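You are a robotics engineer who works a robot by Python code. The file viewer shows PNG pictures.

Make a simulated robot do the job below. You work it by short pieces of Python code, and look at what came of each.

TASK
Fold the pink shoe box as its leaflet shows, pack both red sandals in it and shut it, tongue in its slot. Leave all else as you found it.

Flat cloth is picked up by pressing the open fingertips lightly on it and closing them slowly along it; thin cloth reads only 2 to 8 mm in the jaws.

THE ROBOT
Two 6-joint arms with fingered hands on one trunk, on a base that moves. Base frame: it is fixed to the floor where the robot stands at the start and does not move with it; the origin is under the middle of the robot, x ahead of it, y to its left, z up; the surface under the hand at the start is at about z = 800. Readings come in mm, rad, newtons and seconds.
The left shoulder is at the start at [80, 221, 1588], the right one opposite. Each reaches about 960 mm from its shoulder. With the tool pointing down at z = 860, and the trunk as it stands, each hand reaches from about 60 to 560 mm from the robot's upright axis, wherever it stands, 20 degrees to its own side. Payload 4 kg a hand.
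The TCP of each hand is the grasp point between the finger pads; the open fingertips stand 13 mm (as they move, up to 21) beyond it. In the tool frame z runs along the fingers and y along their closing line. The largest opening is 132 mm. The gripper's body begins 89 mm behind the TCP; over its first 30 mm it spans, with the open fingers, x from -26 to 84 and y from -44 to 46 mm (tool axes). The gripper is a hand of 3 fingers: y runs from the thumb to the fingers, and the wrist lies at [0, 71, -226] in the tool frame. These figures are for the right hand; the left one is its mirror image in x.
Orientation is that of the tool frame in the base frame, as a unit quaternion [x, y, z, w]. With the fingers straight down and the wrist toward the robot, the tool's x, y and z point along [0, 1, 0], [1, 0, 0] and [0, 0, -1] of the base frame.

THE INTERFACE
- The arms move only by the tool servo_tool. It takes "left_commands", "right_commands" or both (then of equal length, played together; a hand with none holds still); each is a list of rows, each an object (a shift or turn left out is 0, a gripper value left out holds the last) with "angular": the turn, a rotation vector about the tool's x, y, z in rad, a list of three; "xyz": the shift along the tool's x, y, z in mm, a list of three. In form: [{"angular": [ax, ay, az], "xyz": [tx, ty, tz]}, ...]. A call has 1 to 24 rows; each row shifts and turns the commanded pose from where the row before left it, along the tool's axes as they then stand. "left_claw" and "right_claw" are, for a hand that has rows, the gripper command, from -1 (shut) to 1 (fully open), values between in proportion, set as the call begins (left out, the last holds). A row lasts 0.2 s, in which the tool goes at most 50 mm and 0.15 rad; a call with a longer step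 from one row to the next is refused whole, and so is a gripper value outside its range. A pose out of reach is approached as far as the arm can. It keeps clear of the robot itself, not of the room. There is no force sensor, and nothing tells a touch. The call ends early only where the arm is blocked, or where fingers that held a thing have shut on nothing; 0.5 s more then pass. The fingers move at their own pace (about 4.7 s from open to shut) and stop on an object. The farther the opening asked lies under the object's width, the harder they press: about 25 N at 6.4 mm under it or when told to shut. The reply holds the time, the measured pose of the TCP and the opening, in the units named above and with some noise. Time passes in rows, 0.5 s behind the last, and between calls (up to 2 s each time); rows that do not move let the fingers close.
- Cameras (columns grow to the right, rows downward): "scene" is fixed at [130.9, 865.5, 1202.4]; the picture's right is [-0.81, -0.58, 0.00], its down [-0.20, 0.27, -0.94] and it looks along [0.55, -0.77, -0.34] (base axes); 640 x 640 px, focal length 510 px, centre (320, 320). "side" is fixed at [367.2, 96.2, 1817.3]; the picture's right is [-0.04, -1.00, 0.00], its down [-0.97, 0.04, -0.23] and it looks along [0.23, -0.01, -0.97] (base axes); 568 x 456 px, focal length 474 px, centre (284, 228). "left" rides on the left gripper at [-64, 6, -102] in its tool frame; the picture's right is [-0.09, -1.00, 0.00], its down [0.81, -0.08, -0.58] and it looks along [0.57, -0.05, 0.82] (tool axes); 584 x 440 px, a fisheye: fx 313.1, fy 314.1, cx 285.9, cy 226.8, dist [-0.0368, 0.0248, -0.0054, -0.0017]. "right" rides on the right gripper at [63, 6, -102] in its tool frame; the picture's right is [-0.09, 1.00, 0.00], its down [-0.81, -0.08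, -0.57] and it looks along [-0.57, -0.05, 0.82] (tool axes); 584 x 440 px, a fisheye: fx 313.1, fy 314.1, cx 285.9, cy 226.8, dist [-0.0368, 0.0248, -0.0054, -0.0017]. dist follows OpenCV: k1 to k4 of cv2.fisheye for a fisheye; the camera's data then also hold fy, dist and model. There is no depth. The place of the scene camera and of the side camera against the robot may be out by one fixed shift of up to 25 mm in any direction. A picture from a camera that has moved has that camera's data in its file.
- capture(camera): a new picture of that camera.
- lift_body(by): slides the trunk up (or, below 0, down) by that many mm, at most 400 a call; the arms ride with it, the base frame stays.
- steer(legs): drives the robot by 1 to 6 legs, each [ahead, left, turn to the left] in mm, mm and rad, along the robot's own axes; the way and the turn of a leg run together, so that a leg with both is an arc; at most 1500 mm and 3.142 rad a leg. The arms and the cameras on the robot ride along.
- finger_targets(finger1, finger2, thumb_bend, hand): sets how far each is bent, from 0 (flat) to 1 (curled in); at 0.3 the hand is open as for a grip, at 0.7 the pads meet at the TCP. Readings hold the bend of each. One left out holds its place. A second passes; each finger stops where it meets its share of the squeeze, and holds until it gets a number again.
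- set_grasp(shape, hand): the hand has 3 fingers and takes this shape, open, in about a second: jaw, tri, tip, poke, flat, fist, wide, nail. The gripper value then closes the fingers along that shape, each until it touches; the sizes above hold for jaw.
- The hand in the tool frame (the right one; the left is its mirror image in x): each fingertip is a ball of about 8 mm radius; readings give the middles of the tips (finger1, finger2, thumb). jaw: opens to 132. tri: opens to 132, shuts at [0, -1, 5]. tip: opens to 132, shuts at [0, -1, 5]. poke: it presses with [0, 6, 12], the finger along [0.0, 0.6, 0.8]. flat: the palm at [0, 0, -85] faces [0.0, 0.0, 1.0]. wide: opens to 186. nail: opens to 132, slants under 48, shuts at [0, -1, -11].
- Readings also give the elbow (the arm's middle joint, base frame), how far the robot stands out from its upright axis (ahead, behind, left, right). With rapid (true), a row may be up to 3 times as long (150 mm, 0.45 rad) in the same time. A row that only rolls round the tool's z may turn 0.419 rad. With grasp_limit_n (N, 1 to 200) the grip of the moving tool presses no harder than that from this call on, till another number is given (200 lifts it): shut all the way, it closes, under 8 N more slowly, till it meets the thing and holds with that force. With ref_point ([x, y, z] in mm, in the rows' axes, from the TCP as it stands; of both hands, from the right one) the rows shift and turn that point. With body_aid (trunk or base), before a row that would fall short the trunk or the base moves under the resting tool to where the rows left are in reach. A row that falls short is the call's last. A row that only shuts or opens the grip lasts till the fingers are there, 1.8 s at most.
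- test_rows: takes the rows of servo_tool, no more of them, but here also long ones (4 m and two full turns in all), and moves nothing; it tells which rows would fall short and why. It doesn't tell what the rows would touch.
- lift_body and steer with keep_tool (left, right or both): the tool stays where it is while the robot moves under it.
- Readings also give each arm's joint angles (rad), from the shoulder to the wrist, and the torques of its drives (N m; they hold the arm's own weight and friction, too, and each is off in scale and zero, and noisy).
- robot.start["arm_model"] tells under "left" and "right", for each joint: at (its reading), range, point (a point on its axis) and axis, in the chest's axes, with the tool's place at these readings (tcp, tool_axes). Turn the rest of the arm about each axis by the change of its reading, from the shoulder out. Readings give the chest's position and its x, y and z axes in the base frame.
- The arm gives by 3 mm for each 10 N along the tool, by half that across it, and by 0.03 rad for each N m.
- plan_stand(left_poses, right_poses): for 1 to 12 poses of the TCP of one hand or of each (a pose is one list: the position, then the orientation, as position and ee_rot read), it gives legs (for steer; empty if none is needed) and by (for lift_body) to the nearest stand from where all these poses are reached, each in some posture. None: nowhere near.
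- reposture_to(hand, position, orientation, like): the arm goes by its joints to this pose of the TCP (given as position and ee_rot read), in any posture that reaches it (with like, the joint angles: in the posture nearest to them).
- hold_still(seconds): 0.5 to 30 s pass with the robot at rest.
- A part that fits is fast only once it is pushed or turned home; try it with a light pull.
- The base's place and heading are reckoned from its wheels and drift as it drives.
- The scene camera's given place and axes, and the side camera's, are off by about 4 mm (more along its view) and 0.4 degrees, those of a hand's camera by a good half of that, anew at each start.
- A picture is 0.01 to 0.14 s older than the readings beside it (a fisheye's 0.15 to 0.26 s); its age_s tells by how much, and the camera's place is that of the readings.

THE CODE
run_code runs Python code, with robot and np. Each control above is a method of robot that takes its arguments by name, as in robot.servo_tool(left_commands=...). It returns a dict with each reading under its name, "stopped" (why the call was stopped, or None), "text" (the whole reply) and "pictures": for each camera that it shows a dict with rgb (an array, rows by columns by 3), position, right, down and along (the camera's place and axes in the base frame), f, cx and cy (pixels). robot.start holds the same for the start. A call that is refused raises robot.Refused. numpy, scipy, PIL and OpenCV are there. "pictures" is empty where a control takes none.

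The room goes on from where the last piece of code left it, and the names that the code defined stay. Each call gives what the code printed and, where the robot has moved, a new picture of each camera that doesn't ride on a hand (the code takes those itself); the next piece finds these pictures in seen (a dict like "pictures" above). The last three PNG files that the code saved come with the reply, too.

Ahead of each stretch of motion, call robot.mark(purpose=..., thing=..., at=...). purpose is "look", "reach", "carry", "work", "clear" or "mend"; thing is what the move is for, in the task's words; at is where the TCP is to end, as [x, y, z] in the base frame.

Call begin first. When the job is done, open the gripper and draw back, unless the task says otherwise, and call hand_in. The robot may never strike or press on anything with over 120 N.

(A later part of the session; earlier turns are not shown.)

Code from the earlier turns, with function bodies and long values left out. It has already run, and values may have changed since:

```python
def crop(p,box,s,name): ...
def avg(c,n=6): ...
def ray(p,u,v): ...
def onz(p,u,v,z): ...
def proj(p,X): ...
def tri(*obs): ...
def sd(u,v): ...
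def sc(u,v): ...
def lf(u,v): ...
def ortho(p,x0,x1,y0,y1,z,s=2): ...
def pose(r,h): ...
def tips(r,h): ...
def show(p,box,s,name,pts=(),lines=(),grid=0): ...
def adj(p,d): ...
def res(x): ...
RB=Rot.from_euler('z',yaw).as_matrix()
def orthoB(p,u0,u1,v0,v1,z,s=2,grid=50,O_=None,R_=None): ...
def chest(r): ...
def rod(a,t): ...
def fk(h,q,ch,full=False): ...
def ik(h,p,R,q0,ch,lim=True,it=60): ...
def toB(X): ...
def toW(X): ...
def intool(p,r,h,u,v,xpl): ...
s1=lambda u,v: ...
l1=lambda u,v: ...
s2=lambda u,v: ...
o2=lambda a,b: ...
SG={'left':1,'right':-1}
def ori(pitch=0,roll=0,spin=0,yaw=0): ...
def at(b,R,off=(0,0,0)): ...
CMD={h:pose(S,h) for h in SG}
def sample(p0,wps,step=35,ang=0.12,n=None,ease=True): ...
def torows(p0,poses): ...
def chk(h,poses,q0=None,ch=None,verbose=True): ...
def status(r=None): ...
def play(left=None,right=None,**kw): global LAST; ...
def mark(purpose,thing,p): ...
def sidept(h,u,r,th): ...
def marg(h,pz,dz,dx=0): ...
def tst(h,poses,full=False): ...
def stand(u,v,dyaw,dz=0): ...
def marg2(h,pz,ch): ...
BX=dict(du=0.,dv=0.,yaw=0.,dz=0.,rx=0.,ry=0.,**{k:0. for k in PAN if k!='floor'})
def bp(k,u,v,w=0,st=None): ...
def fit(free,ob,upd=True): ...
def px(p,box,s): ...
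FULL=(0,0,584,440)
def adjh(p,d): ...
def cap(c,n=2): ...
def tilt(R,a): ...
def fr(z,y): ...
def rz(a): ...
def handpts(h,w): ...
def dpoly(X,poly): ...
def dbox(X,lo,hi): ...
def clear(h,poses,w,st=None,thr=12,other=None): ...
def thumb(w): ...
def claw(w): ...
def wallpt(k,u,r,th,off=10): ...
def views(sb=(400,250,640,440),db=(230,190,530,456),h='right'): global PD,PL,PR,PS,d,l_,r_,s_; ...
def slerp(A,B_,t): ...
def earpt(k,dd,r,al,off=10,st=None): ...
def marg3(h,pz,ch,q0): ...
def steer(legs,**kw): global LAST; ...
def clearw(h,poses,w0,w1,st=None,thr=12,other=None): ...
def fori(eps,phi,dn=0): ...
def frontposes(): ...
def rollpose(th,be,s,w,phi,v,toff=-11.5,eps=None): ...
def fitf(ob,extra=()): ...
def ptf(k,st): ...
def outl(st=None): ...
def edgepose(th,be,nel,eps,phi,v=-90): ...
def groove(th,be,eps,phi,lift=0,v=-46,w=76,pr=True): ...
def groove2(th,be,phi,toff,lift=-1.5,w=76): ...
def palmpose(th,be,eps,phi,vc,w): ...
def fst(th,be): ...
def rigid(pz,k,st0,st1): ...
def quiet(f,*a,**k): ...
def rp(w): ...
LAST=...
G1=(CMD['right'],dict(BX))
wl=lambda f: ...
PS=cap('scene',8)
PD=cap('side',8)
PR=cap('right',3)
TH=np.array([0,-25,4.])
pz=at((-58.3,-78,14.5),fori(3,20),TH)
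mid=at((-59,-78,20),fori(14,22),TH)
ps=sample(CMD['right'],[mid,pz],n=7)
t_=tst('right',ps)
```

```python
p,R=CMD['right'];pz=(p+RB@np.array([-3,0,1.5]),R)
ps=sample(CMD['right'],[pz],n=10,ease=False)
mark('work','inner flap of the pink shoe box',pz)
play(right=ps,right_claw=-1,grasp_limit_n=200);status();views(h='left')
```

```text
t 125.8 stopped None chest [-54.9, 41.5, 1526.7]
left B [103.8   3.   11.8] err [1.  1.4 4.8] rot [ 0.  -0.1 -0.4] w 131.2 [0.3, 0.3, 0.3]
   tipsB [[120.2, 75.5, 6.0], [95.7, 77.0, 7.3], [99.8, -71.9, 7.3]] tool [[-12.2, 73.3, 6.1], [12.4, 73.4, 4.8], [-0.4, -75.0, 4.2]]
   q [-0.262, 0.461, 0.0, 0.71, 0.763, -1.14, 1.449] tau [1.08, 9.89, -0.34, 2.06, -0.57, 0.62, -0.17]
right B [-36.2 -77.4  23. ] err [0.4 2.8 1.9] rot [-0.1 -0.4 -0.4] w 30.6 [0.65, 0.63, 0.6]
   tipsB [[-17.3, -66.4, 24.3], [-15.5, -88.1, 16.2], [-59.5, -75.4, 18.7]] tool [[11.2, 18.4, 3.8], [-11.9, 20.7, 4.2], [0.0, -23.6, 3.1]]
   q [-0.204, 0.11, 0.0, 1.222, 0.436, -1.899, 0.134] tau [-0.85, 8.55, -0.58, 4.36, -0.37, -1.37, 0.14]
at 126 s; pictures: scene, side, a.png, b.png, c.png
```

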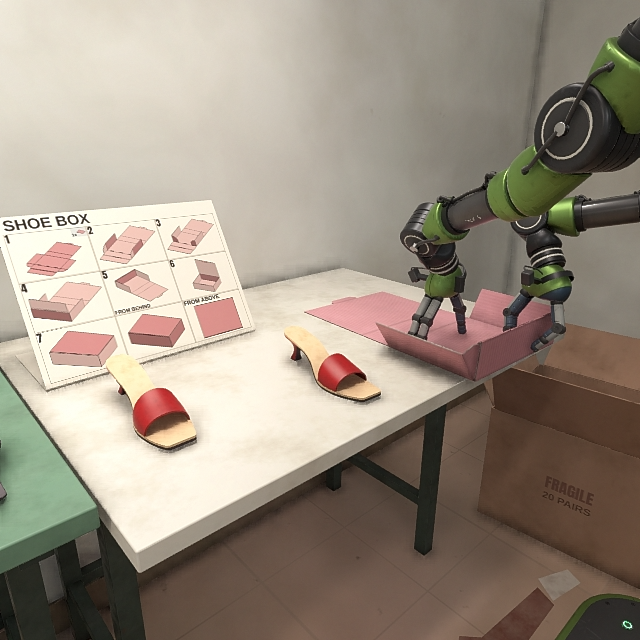

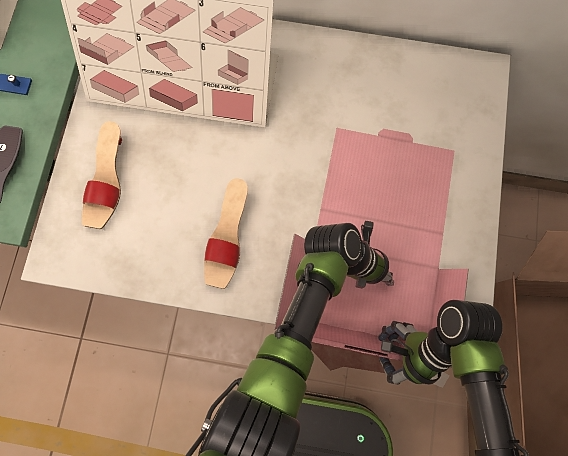

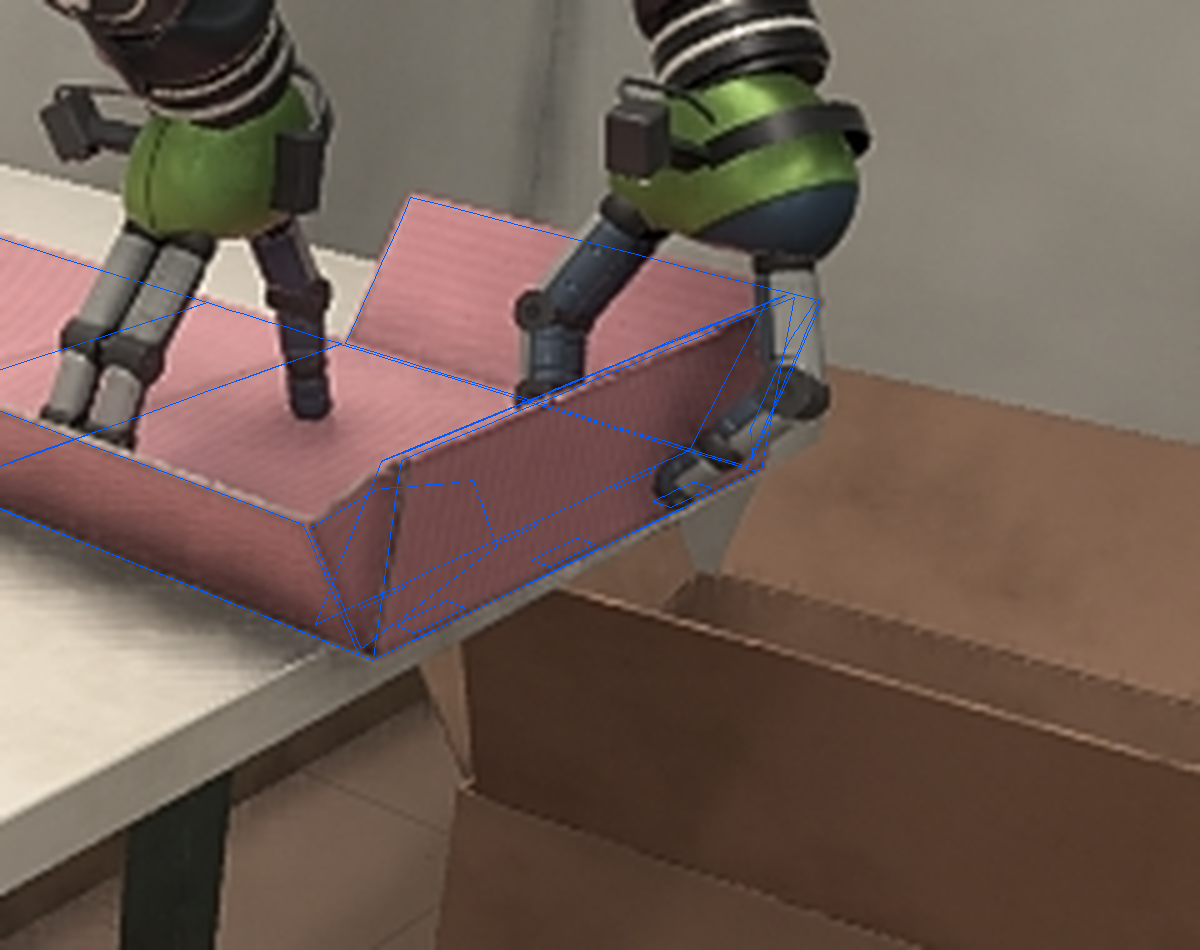

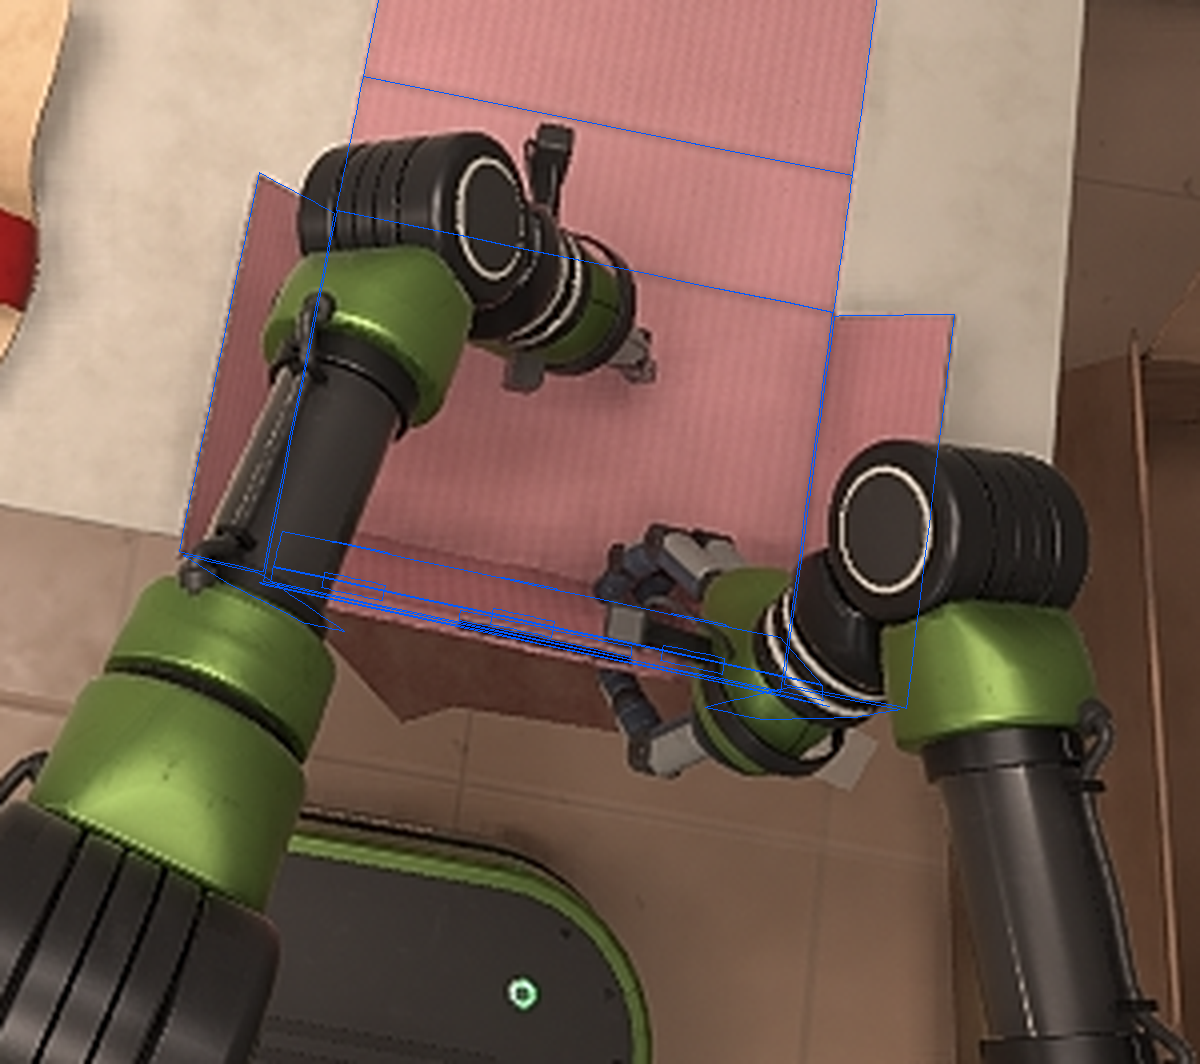

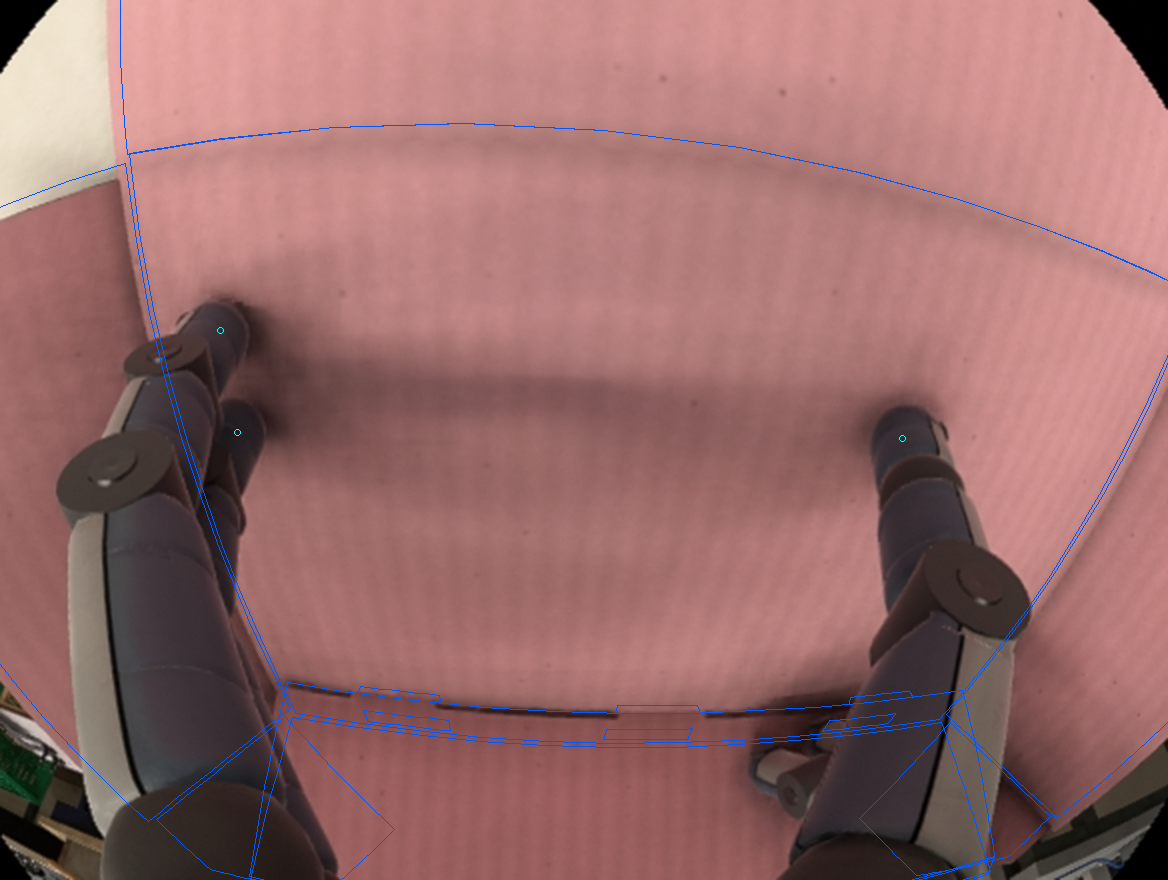

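```python
for k in range(4):
    w0=LAST['right_grip_width']
    LAST=robot.finger_targets(finger1=0.8,finger2=0.8,thumb_bend=0.75,hand='right')
    print(LAST['right_grip_width'],LAST['right_fingertips'],LAST['right_bend'])
    if (k>0 and w0-LAST['right_grip_width']<1.5) or LAST['right_grip_width']<13:break
status();views(h='left')
```

```text
27.6 [[12.2, 16.8, 4.4], [-11.9, 21.1, 5.9], [-0.1, -23.2, 7.6]] [0.65, 0.62, 0.66]
26.6 [[11.8, 18.4, 5.8], [-11.6, 22.2, 5.3], [-0.2, -22.0, 8.6]] [0.64, 0.61, 0.66]
t 127.7 stopped None chest [-56.5, 41.1, 1527.9]
left B [103.7   3.   12.2] err [0.9 1.4 5.2] rot [ 0.2 -0.2 -0.4] w 132.0 [0.3, 0.3, 0.27]
   tipsB [[120.2, 76.1, 6.4], [95.6, 77.0, 7.8], [99.7, -71.9, 7.5]] tool [[-12.2, 73.9, 6.3], [12.4, 73.4, 4.8], [-0.4, -75.0, 4.2]]
   q [-0.262, 0.463, 0.0, 0.709, 0.761, -1.138, 1.449] tau [1.44, 9.19, -0.24, 1.12, -0.43, 0.37, -0.2]
right B [-37.4 -80.3  23.8] err [-0.8  0.   2.7] rot [-0.2  0.  -0.2] w 26.6 [0.64, 0.61, 0.66]
   tipsB [[-18.4, -68.0, 23.3], [-15.1, -90.3, 16.0], [-58.8, -76.7, 14.5]] tool [[11.8, 18.4, 5.8], [-11.6, 22.2, 5.3], [-0.2, -22.0, 8.6]]
   q [-0.202, 0.112, 0.0, 1.223, 0.438, -1.909, 0.136] tau [-0.87, 8.72, -0.58, 3.52, -0.62, -0.11, 0.13]
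at 128 s; pictures: scene, side, a.png, b.png, c.png
```

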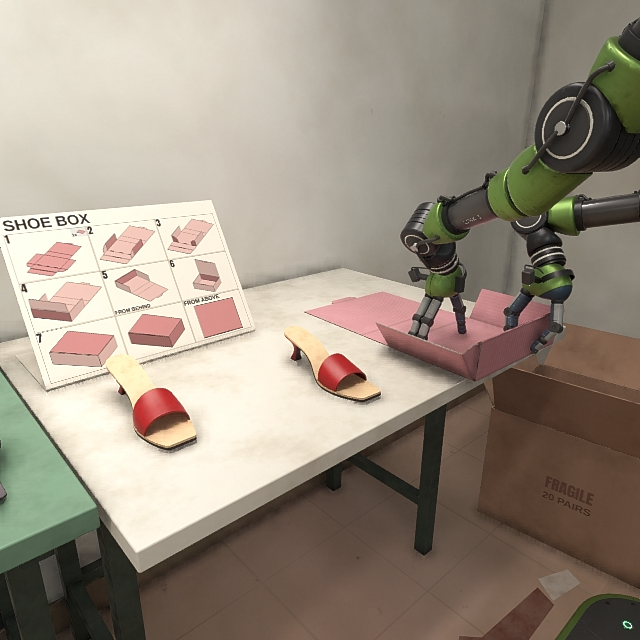

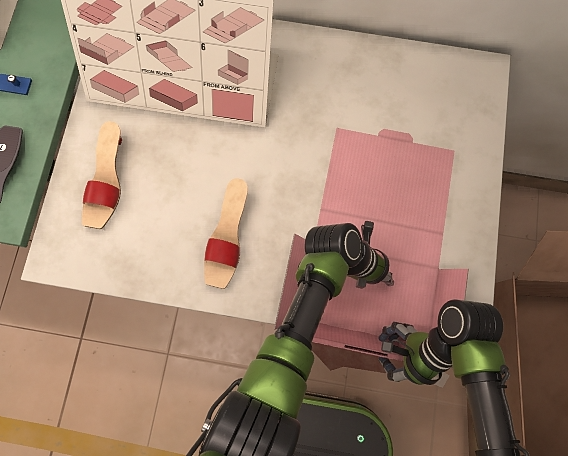

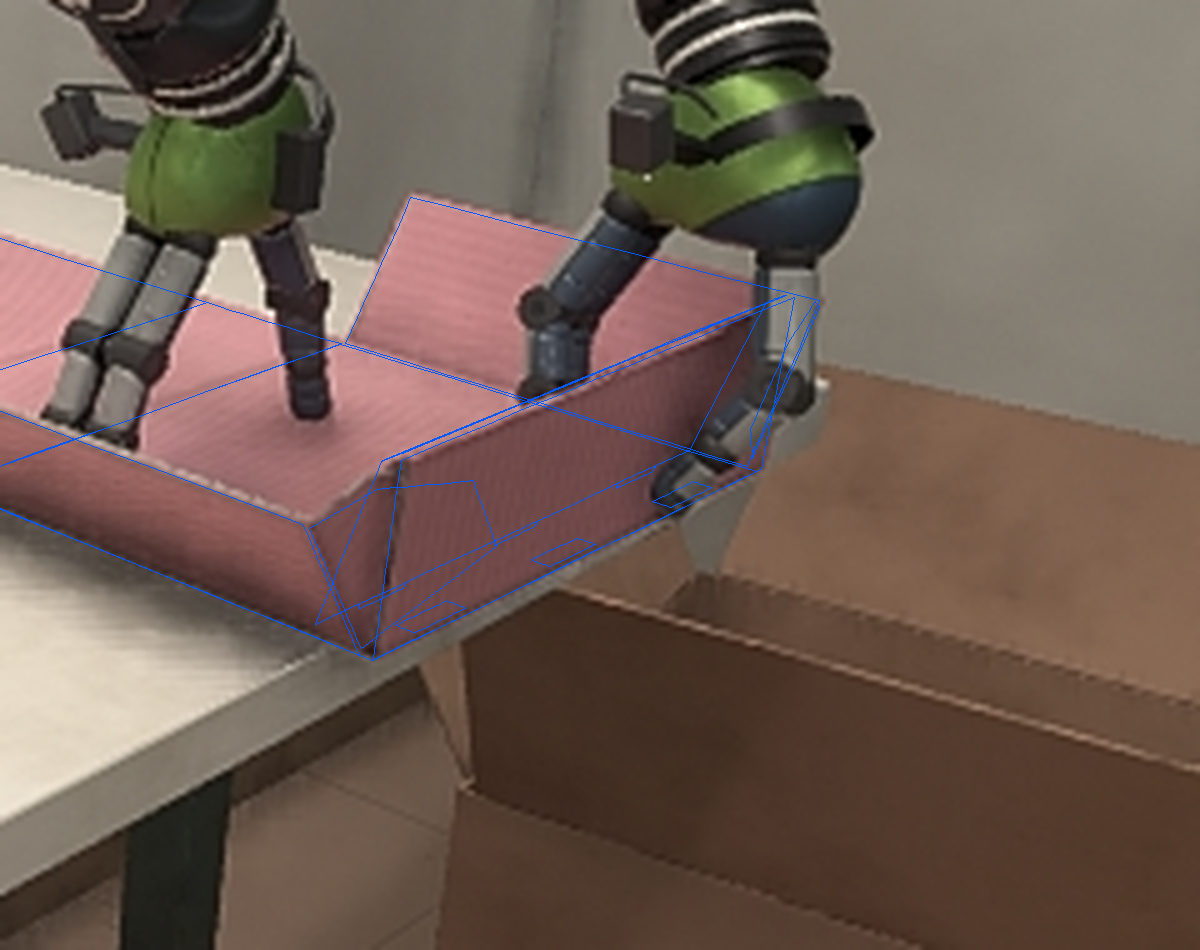

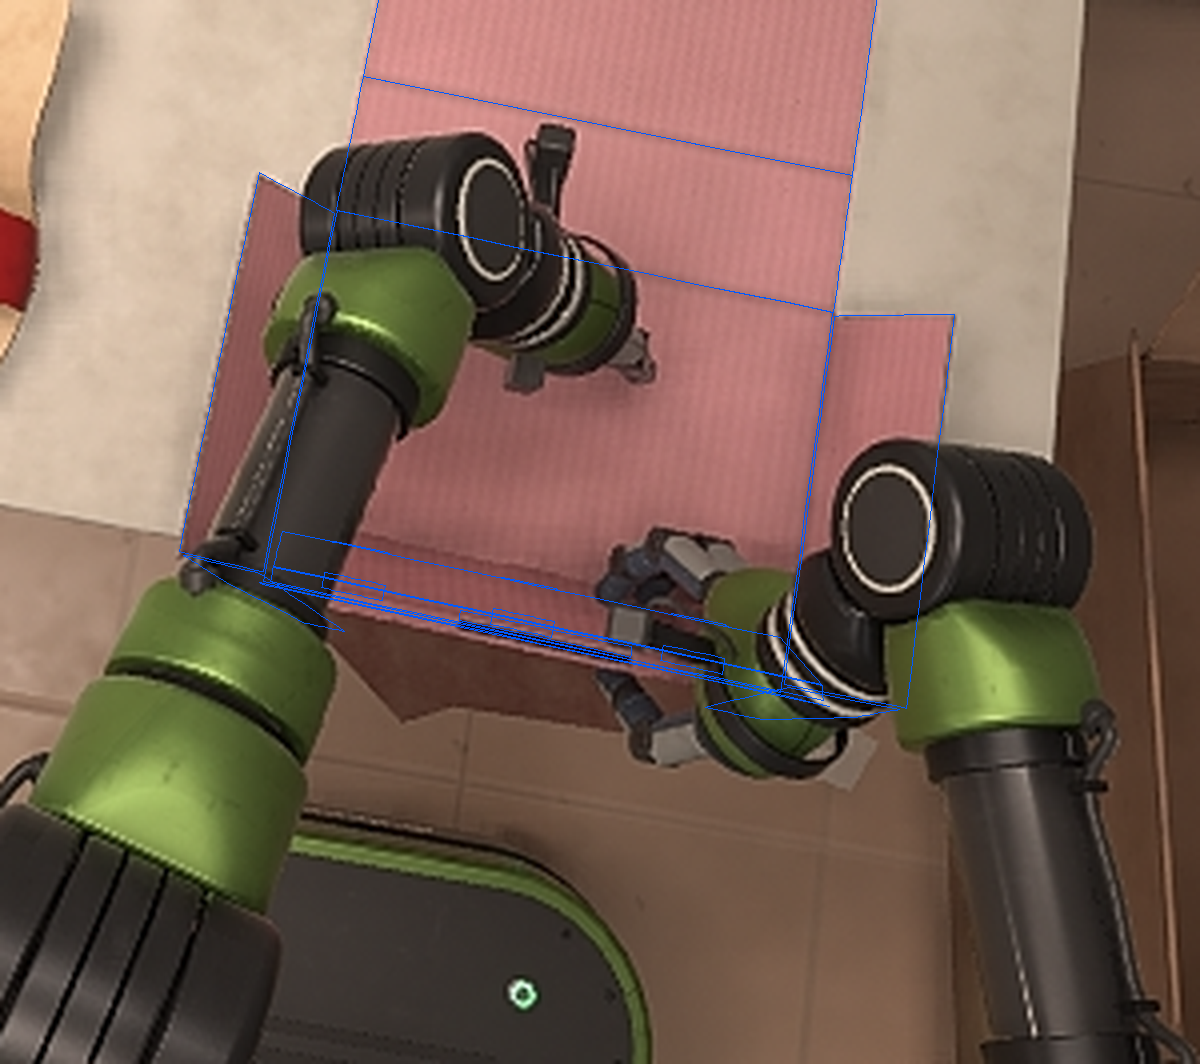

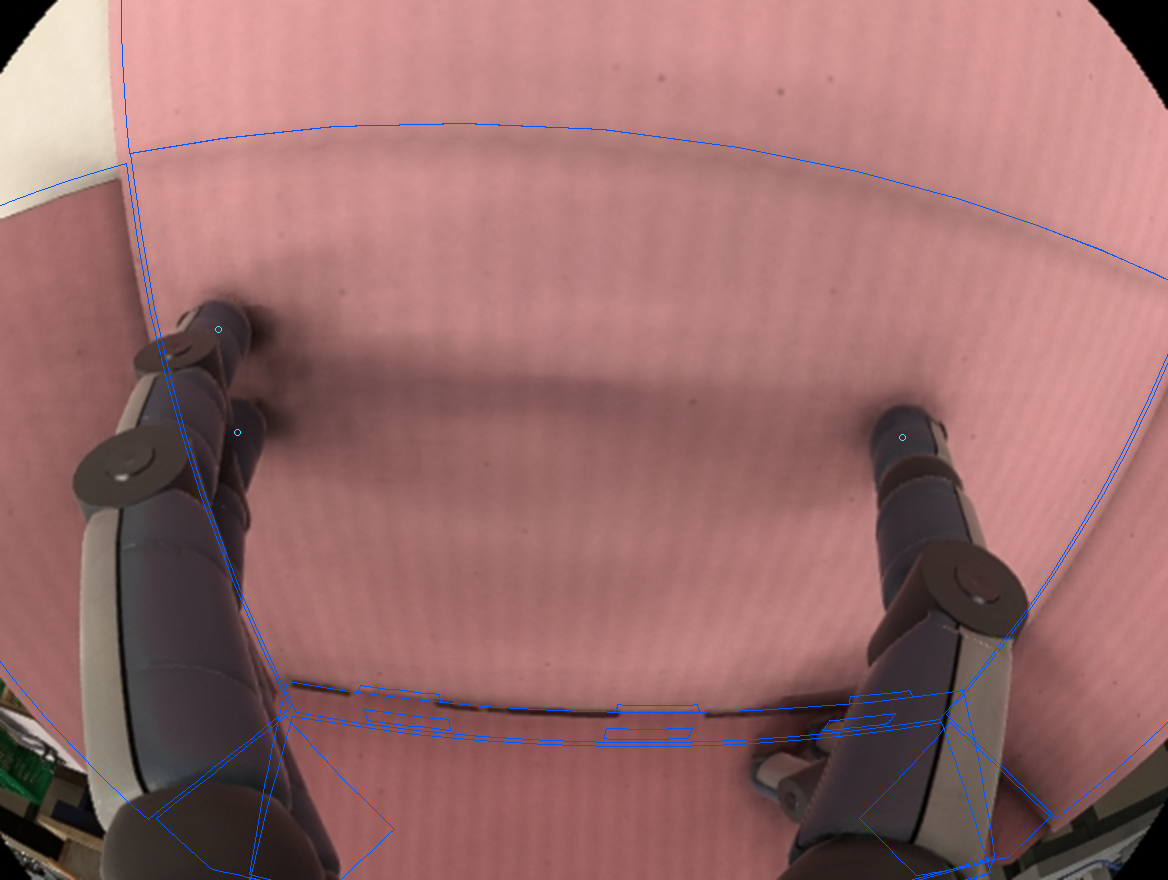

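```python
PR=cap('right',6);PL=cap('left',8)
show(PR,FULL,2,'a.png',[],[]);show(PR,FULL,2,'b.png',tips(LAST,'right'),outl());show(PL,(130,320,440,440),4.5,'c.png',[],[])
```

```text
at 128 s; pictures: a.png, b.png, c.png
```

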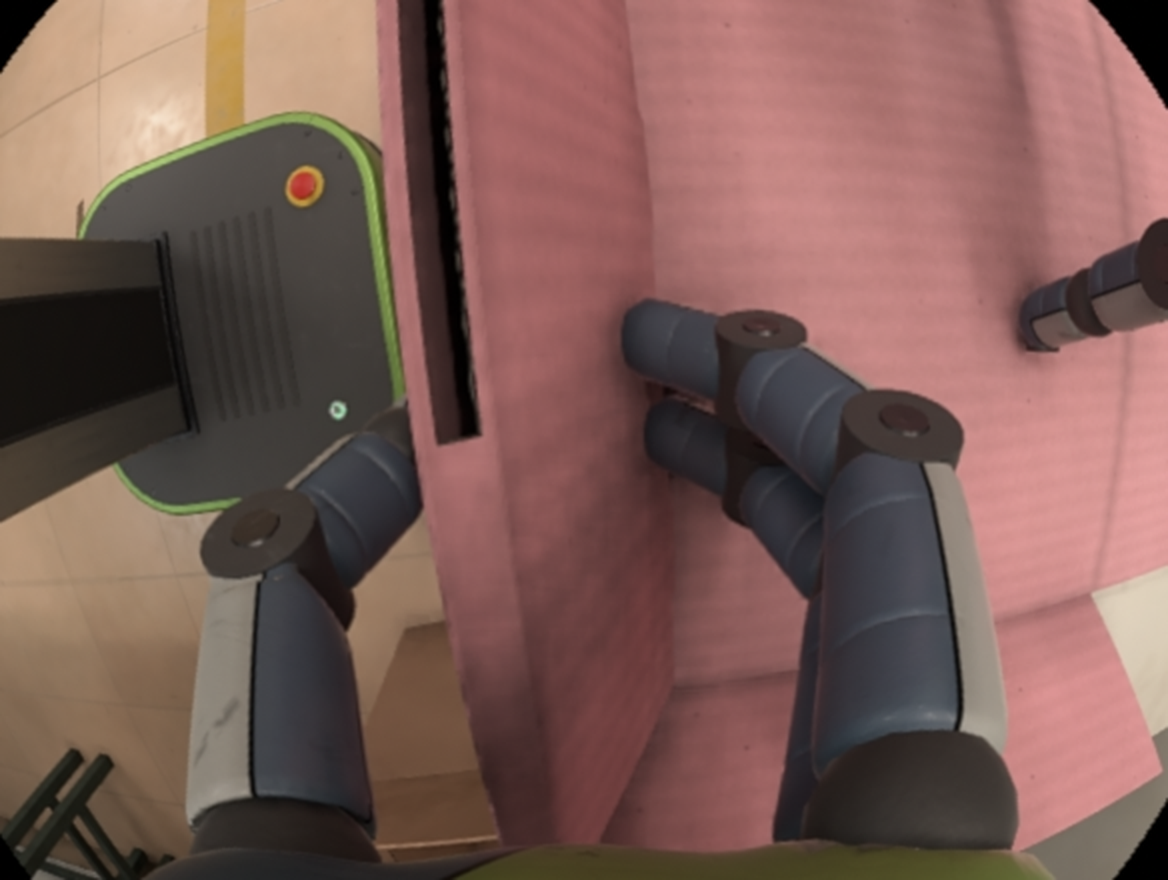

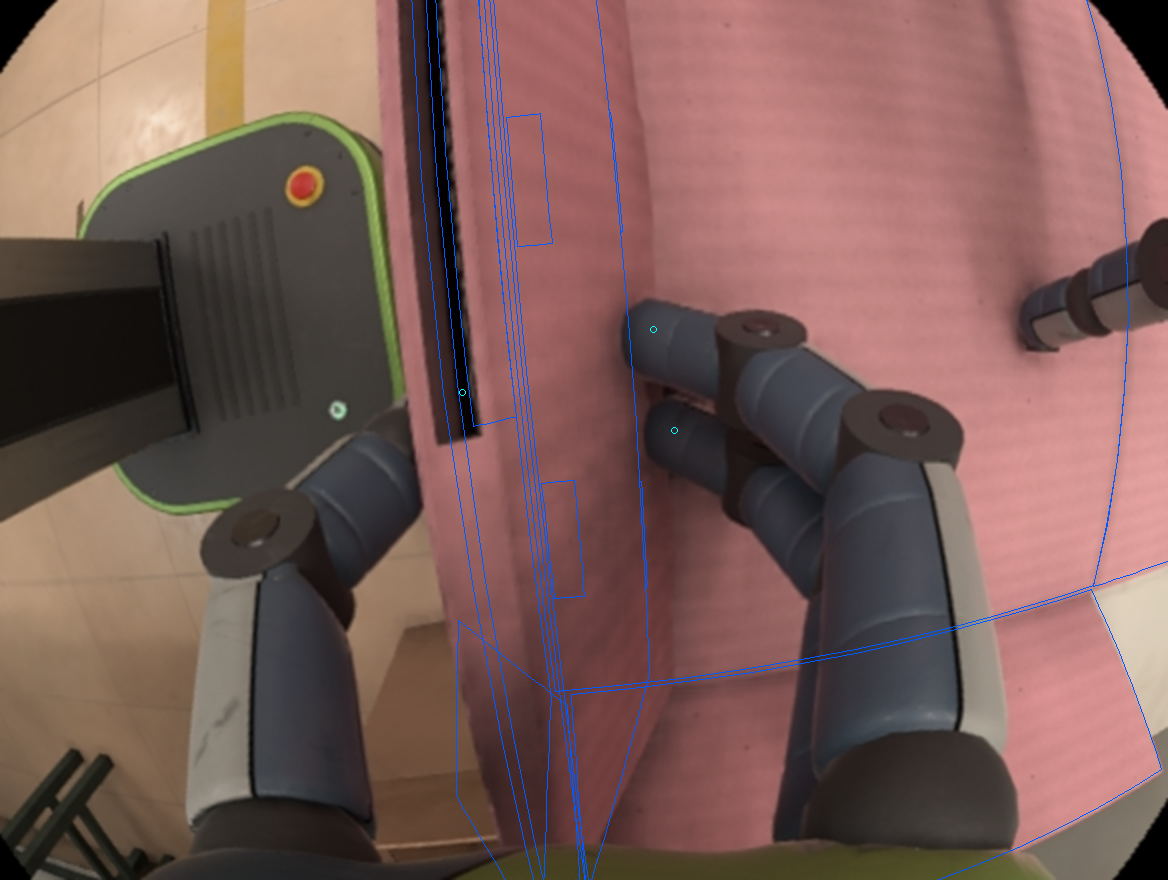

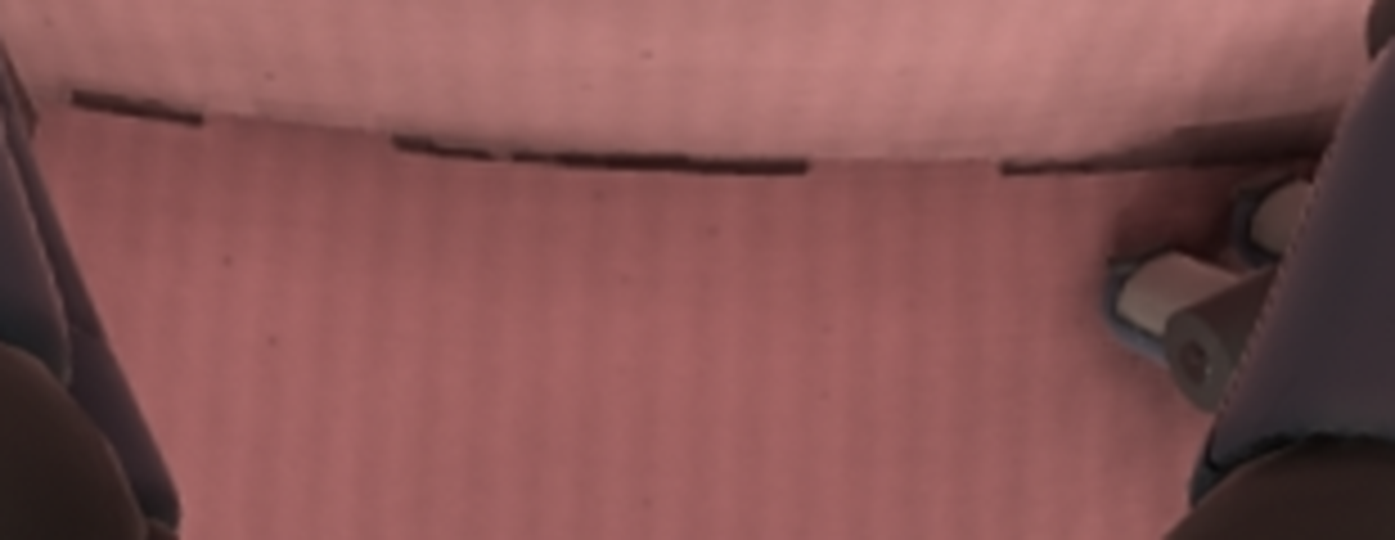

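```python
PD=cap('side',6);PS=cap('scene',6)
BX.update(du=-44.5,f=87,t=122,i=41)
show(PD,(270,110,480,380),4.4,'a.png',[],outl());show(PR,FULL,2,'b.png',tips(LAST,'right'),outl())
RLf=tilt(ori(0,0,83.3),-0.2)
FZ=at((-6.0,97,7.6),RLf,(12,70,5))
print(toB(FZ[0]),toB(FZ[0]+RLf@thumb(124)),marg3('left',FZ,chest(LAST),LAST['left_joint angles']))
clear('left',[FZ],124,thr=15,other=([CMD['right']],28))
for dz_,du_,w in[(45,0,45),(45,16,45),(45,16,28)]:
    clear('right',[(CMD['right'][0]+RB@np.array([du_,0,dz_]),CMD['right'][1])],w,thr=0,other=([FZ],124))
```

```text
[-2.3 26.1 12.4] [-10.5 -44.4   8.1] -0.27  0.10 -1.29  1.53/631 
left {'table': (-0.9, 0, 'th2'), 'floor': (-0.0, 0, 'th2'), 'sL': (2.3, 0, 'f22'), 'i': (-0.4, 0, 'th2'), 'other': (8.4, 0, 'th2')}
right {'other': (17.4, 0, 'f12')}
right {'f': (-9.8, 0, 'th2'), 't': (-3.4, 0, 'th2'), 'other': (22.1, 0, 'f12')}
right {'f': (-8.4, 0, 'th2'), 't': (-9.5, 0, 'th2'), 'i': (-7.6, 0, 'th2'), 'other': (18.5, 0, 'f12')}
at 128 s; pictures: a.png, b.png
```

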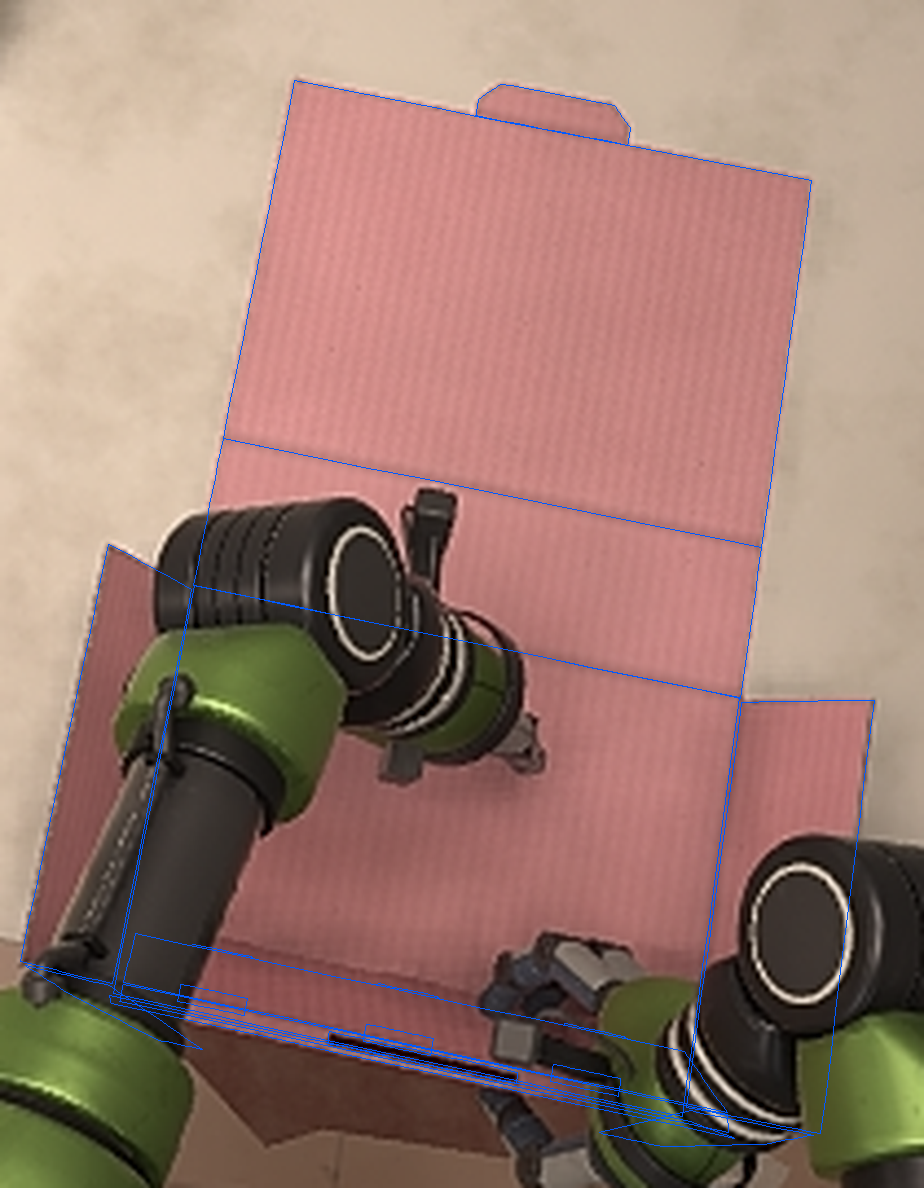

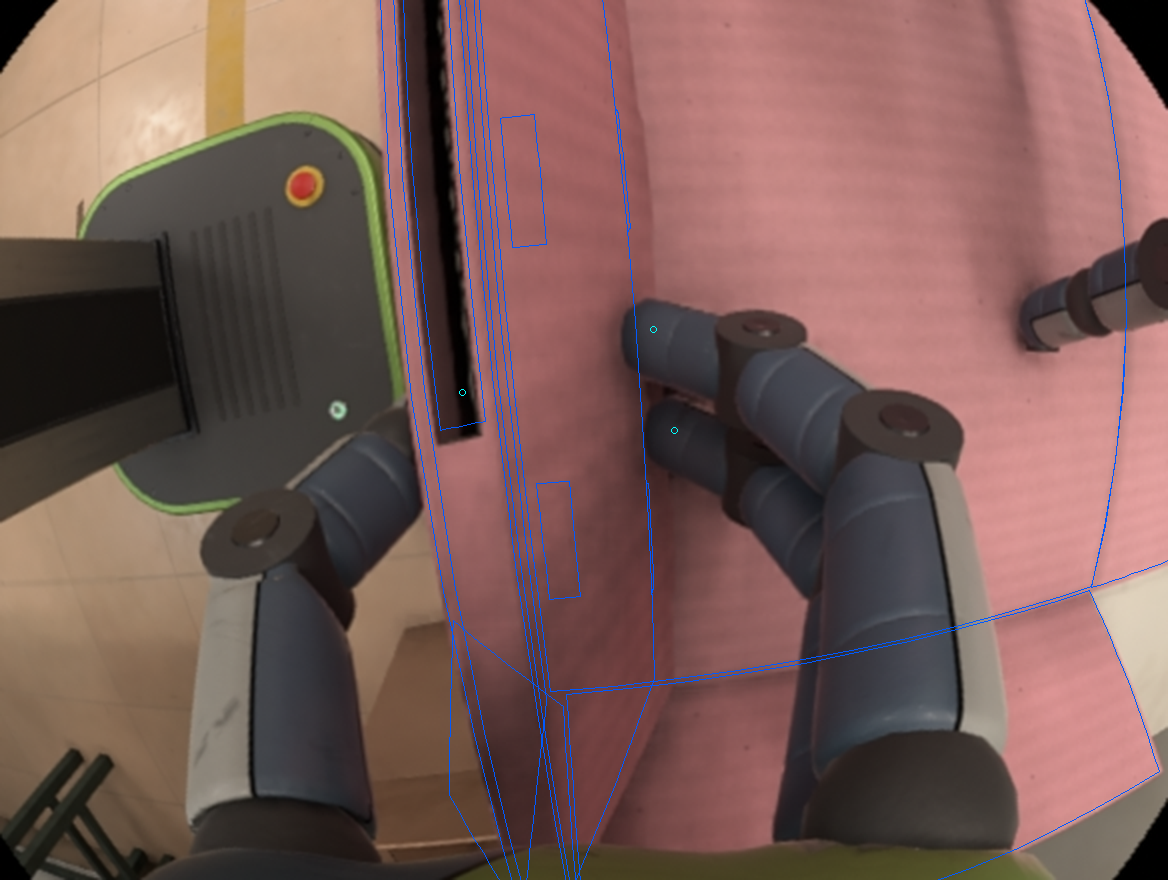

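```python
def sh(pz,du=0,dv=0,dz=0): return (pz[0]+RB@np.array([du,dv,dz],float),pz[1])
FZ=at((-5.3,97,7.6),RLf,(12,70,5))
wl_=[sh(CMD['left'],-6,1,13),sh(FZ,25,0,7),sh(FZ,4,0,2.5),sh(FZ,0,0,1),sh(FZ,0,0,-7.5)]
pl=sample(CMD['left'],wl_,step=[12,30,14,4,5])
pr=sample(CMD['right'],[sh(CMD['right'],-0.5,0,2.5)],n=1)
t_=tst('left',pl);print(len(pl),t_);assert 'every row' in t_
mark('reach','inner flap of the pink shoe box',pl[-1])
play(left=pl,right=pr,left_claw=claw(124));status();views(h='right')
```

```text
10 every row is in reach
STOPPED time: 129.6
left_position: [430.1, -17.6, 820.8]
left_ee_rot: [0.16, 0.987, 0.003, -0.001]
left_grip_width: 123.5
left_shape: jaw
left_bend: [0.32, 0.33, 0.32]
left_fingertips: [[-12.7, 70.1, 4.9], [11.6, 70.0, 4.7], [0.0, -70.6, 3.7]]
left_joint angles: [-0.251, 0.183, 0.0, 1.152, 0.717, -1.3, 1.525]
left_joint torques: [0.18, 11.0, 0.5, 5.29, 0.54, 0.01, -0.05]
left_elbow: [163.1, 189.9, 1169.1]
right_position: [338.3, -106.7, 826.5]
right_ee_rot: [0.777, 0.606, 0.15, -0.085]
right_grip_width: 26.6
right_shape: fingers
right_bend: [0.64, 0.61, 0.66]
right_fingertips: [[11.8, 18.4, 5.8], [-11.6, 22.2, 5.3], [-0.2, -22.0, 8.6]]
right_joint angles: [-0.204, 0.106, 0.0, 1.234, 0.438, -1.915, 0.141]
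right_joint torques: [-1.13, 13.39, -0.42, 5.29, 0.35, -0.33, -0.05]
right_elbow: [54.8, -192.8, 1158.9]
left joints allow a turn about the tool's z of: [4.887, -1.047]
right joints allow a turn about the tool's z of: [2.793, -3.142]
trunk travel left (down, up): [-780.0, 60.0]
robot x, y, heading: [-59.3, 39.8, -0.211]
stands out: [580.0, 290.0, 308.0, 305.0]
chest position: [-53.9, 41.0, 1526.2]
chest axes: [[0.9777, -0.2102, -0.0018], [0.2102, 0.9777, -0.0001], [0.0018, -0.0003, 1.0]]
stopped in row 5 (left hand): the held thing left the tool; the commanded pose is now the measured one
Traceback (most recent call last):
  File "code91", line 8, in <module>
    play(left=pl,right=pr,left_claw=claw(124));status();views(h='right')
    ~~~~^^^^^^^^^^^^^^^^^^^^^^^^^^^^^^^^^^^^^^
  File "code8", line 57, in play
    print('STOPPED',LAST['text']);raise RuntimeError('stopped')
                                  ^^^^^^^^^^^^^^^^^^^^^^^^^^^^^
RuntimeError: stopped
at 130 s; pictures: scene, side
```

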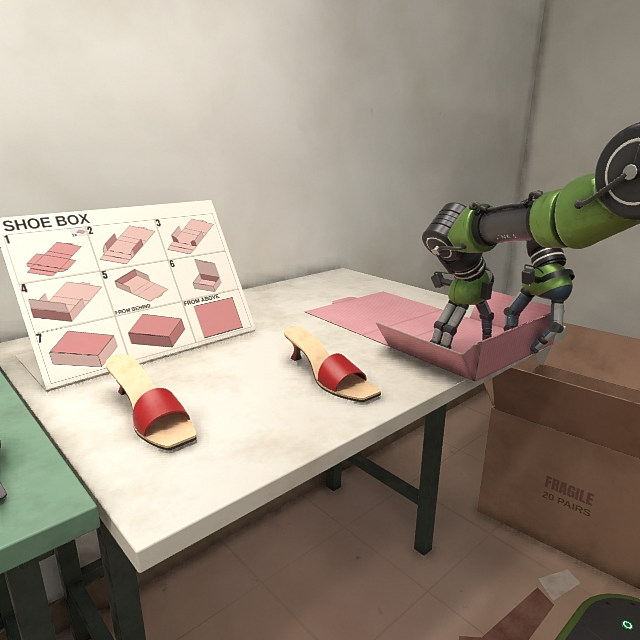

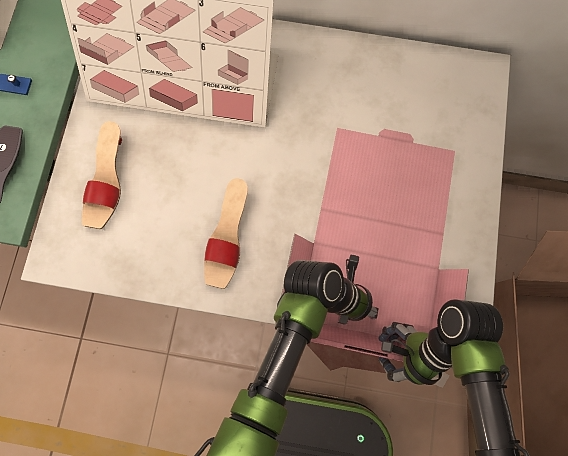

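```python
for h in SG: CMD[h]=pose(LAST,h)
print(toB(CMD['left'][0]),toB(CMD['right'][0]))
pl=sample(CMD['left'],[sh(FZ,4,0,2.5),sh(FZ,0,0,1),sh(FZ,0,0,-7.5)],step=[16,4,5])
t_=tst('left',pl);print(len(pl),t_);assert 'every row' in t_
play(left=pl);status();views(h='right')
```

```text
[32.8 26.4 18.5] [-37.8 -80.3  24.2]
6 every row is in reach
t 131.4 stopped None chest [-56.6, 41.5, 1526.6]
left B [ 0.9 25.4 11.3] err [ 2.4 -0.7  6.4] rot [-0.1 -0.4  0.3] w 124.1 [0.32, 0.32, 0.33]
   tipsB [[20.4, 94.7, 6.0], [-3.2, 97.0, 6.4], [-6.9, -44.8, 7.4]] tool [[-11.7, 71.0, 5.6], [12.0, 70.7, 5.0], [0.0, -70.6, 3.7]]
   q [-0.272, 0.099, 0.0, 1.232, 0.719, -1.283, 1.529] tau [0.13, 3.69, -0.18, 0.55, -0.46, -0.02, -0.06]
right B [-37.9 -80.4  24.2] err [-0.1 -0.1  0. ] rot [ 0.  -0.1 -0.1] w 26.6 [0.64, 0.61, 0.66]
   tipsB [[-18.9, -68.1, 23.7], [-15.6, -90.4, 16.5], [-59.3, -76.8, 14.9]] tool [[11.8, 18.4, 5.8], [-11.6, 22.2, 5.3], [-0.2, -22.0, 8.6]]
   q [-0.204, 0.108, 0.0, 1.229, 0.438, -1.909, 0.138] tau [-0.92, 14.37, -0.61, 5.72, 0.29, -0.27, -0.02]
at 131 s; pictures: scene, side, a.png, b.png, c.png
```

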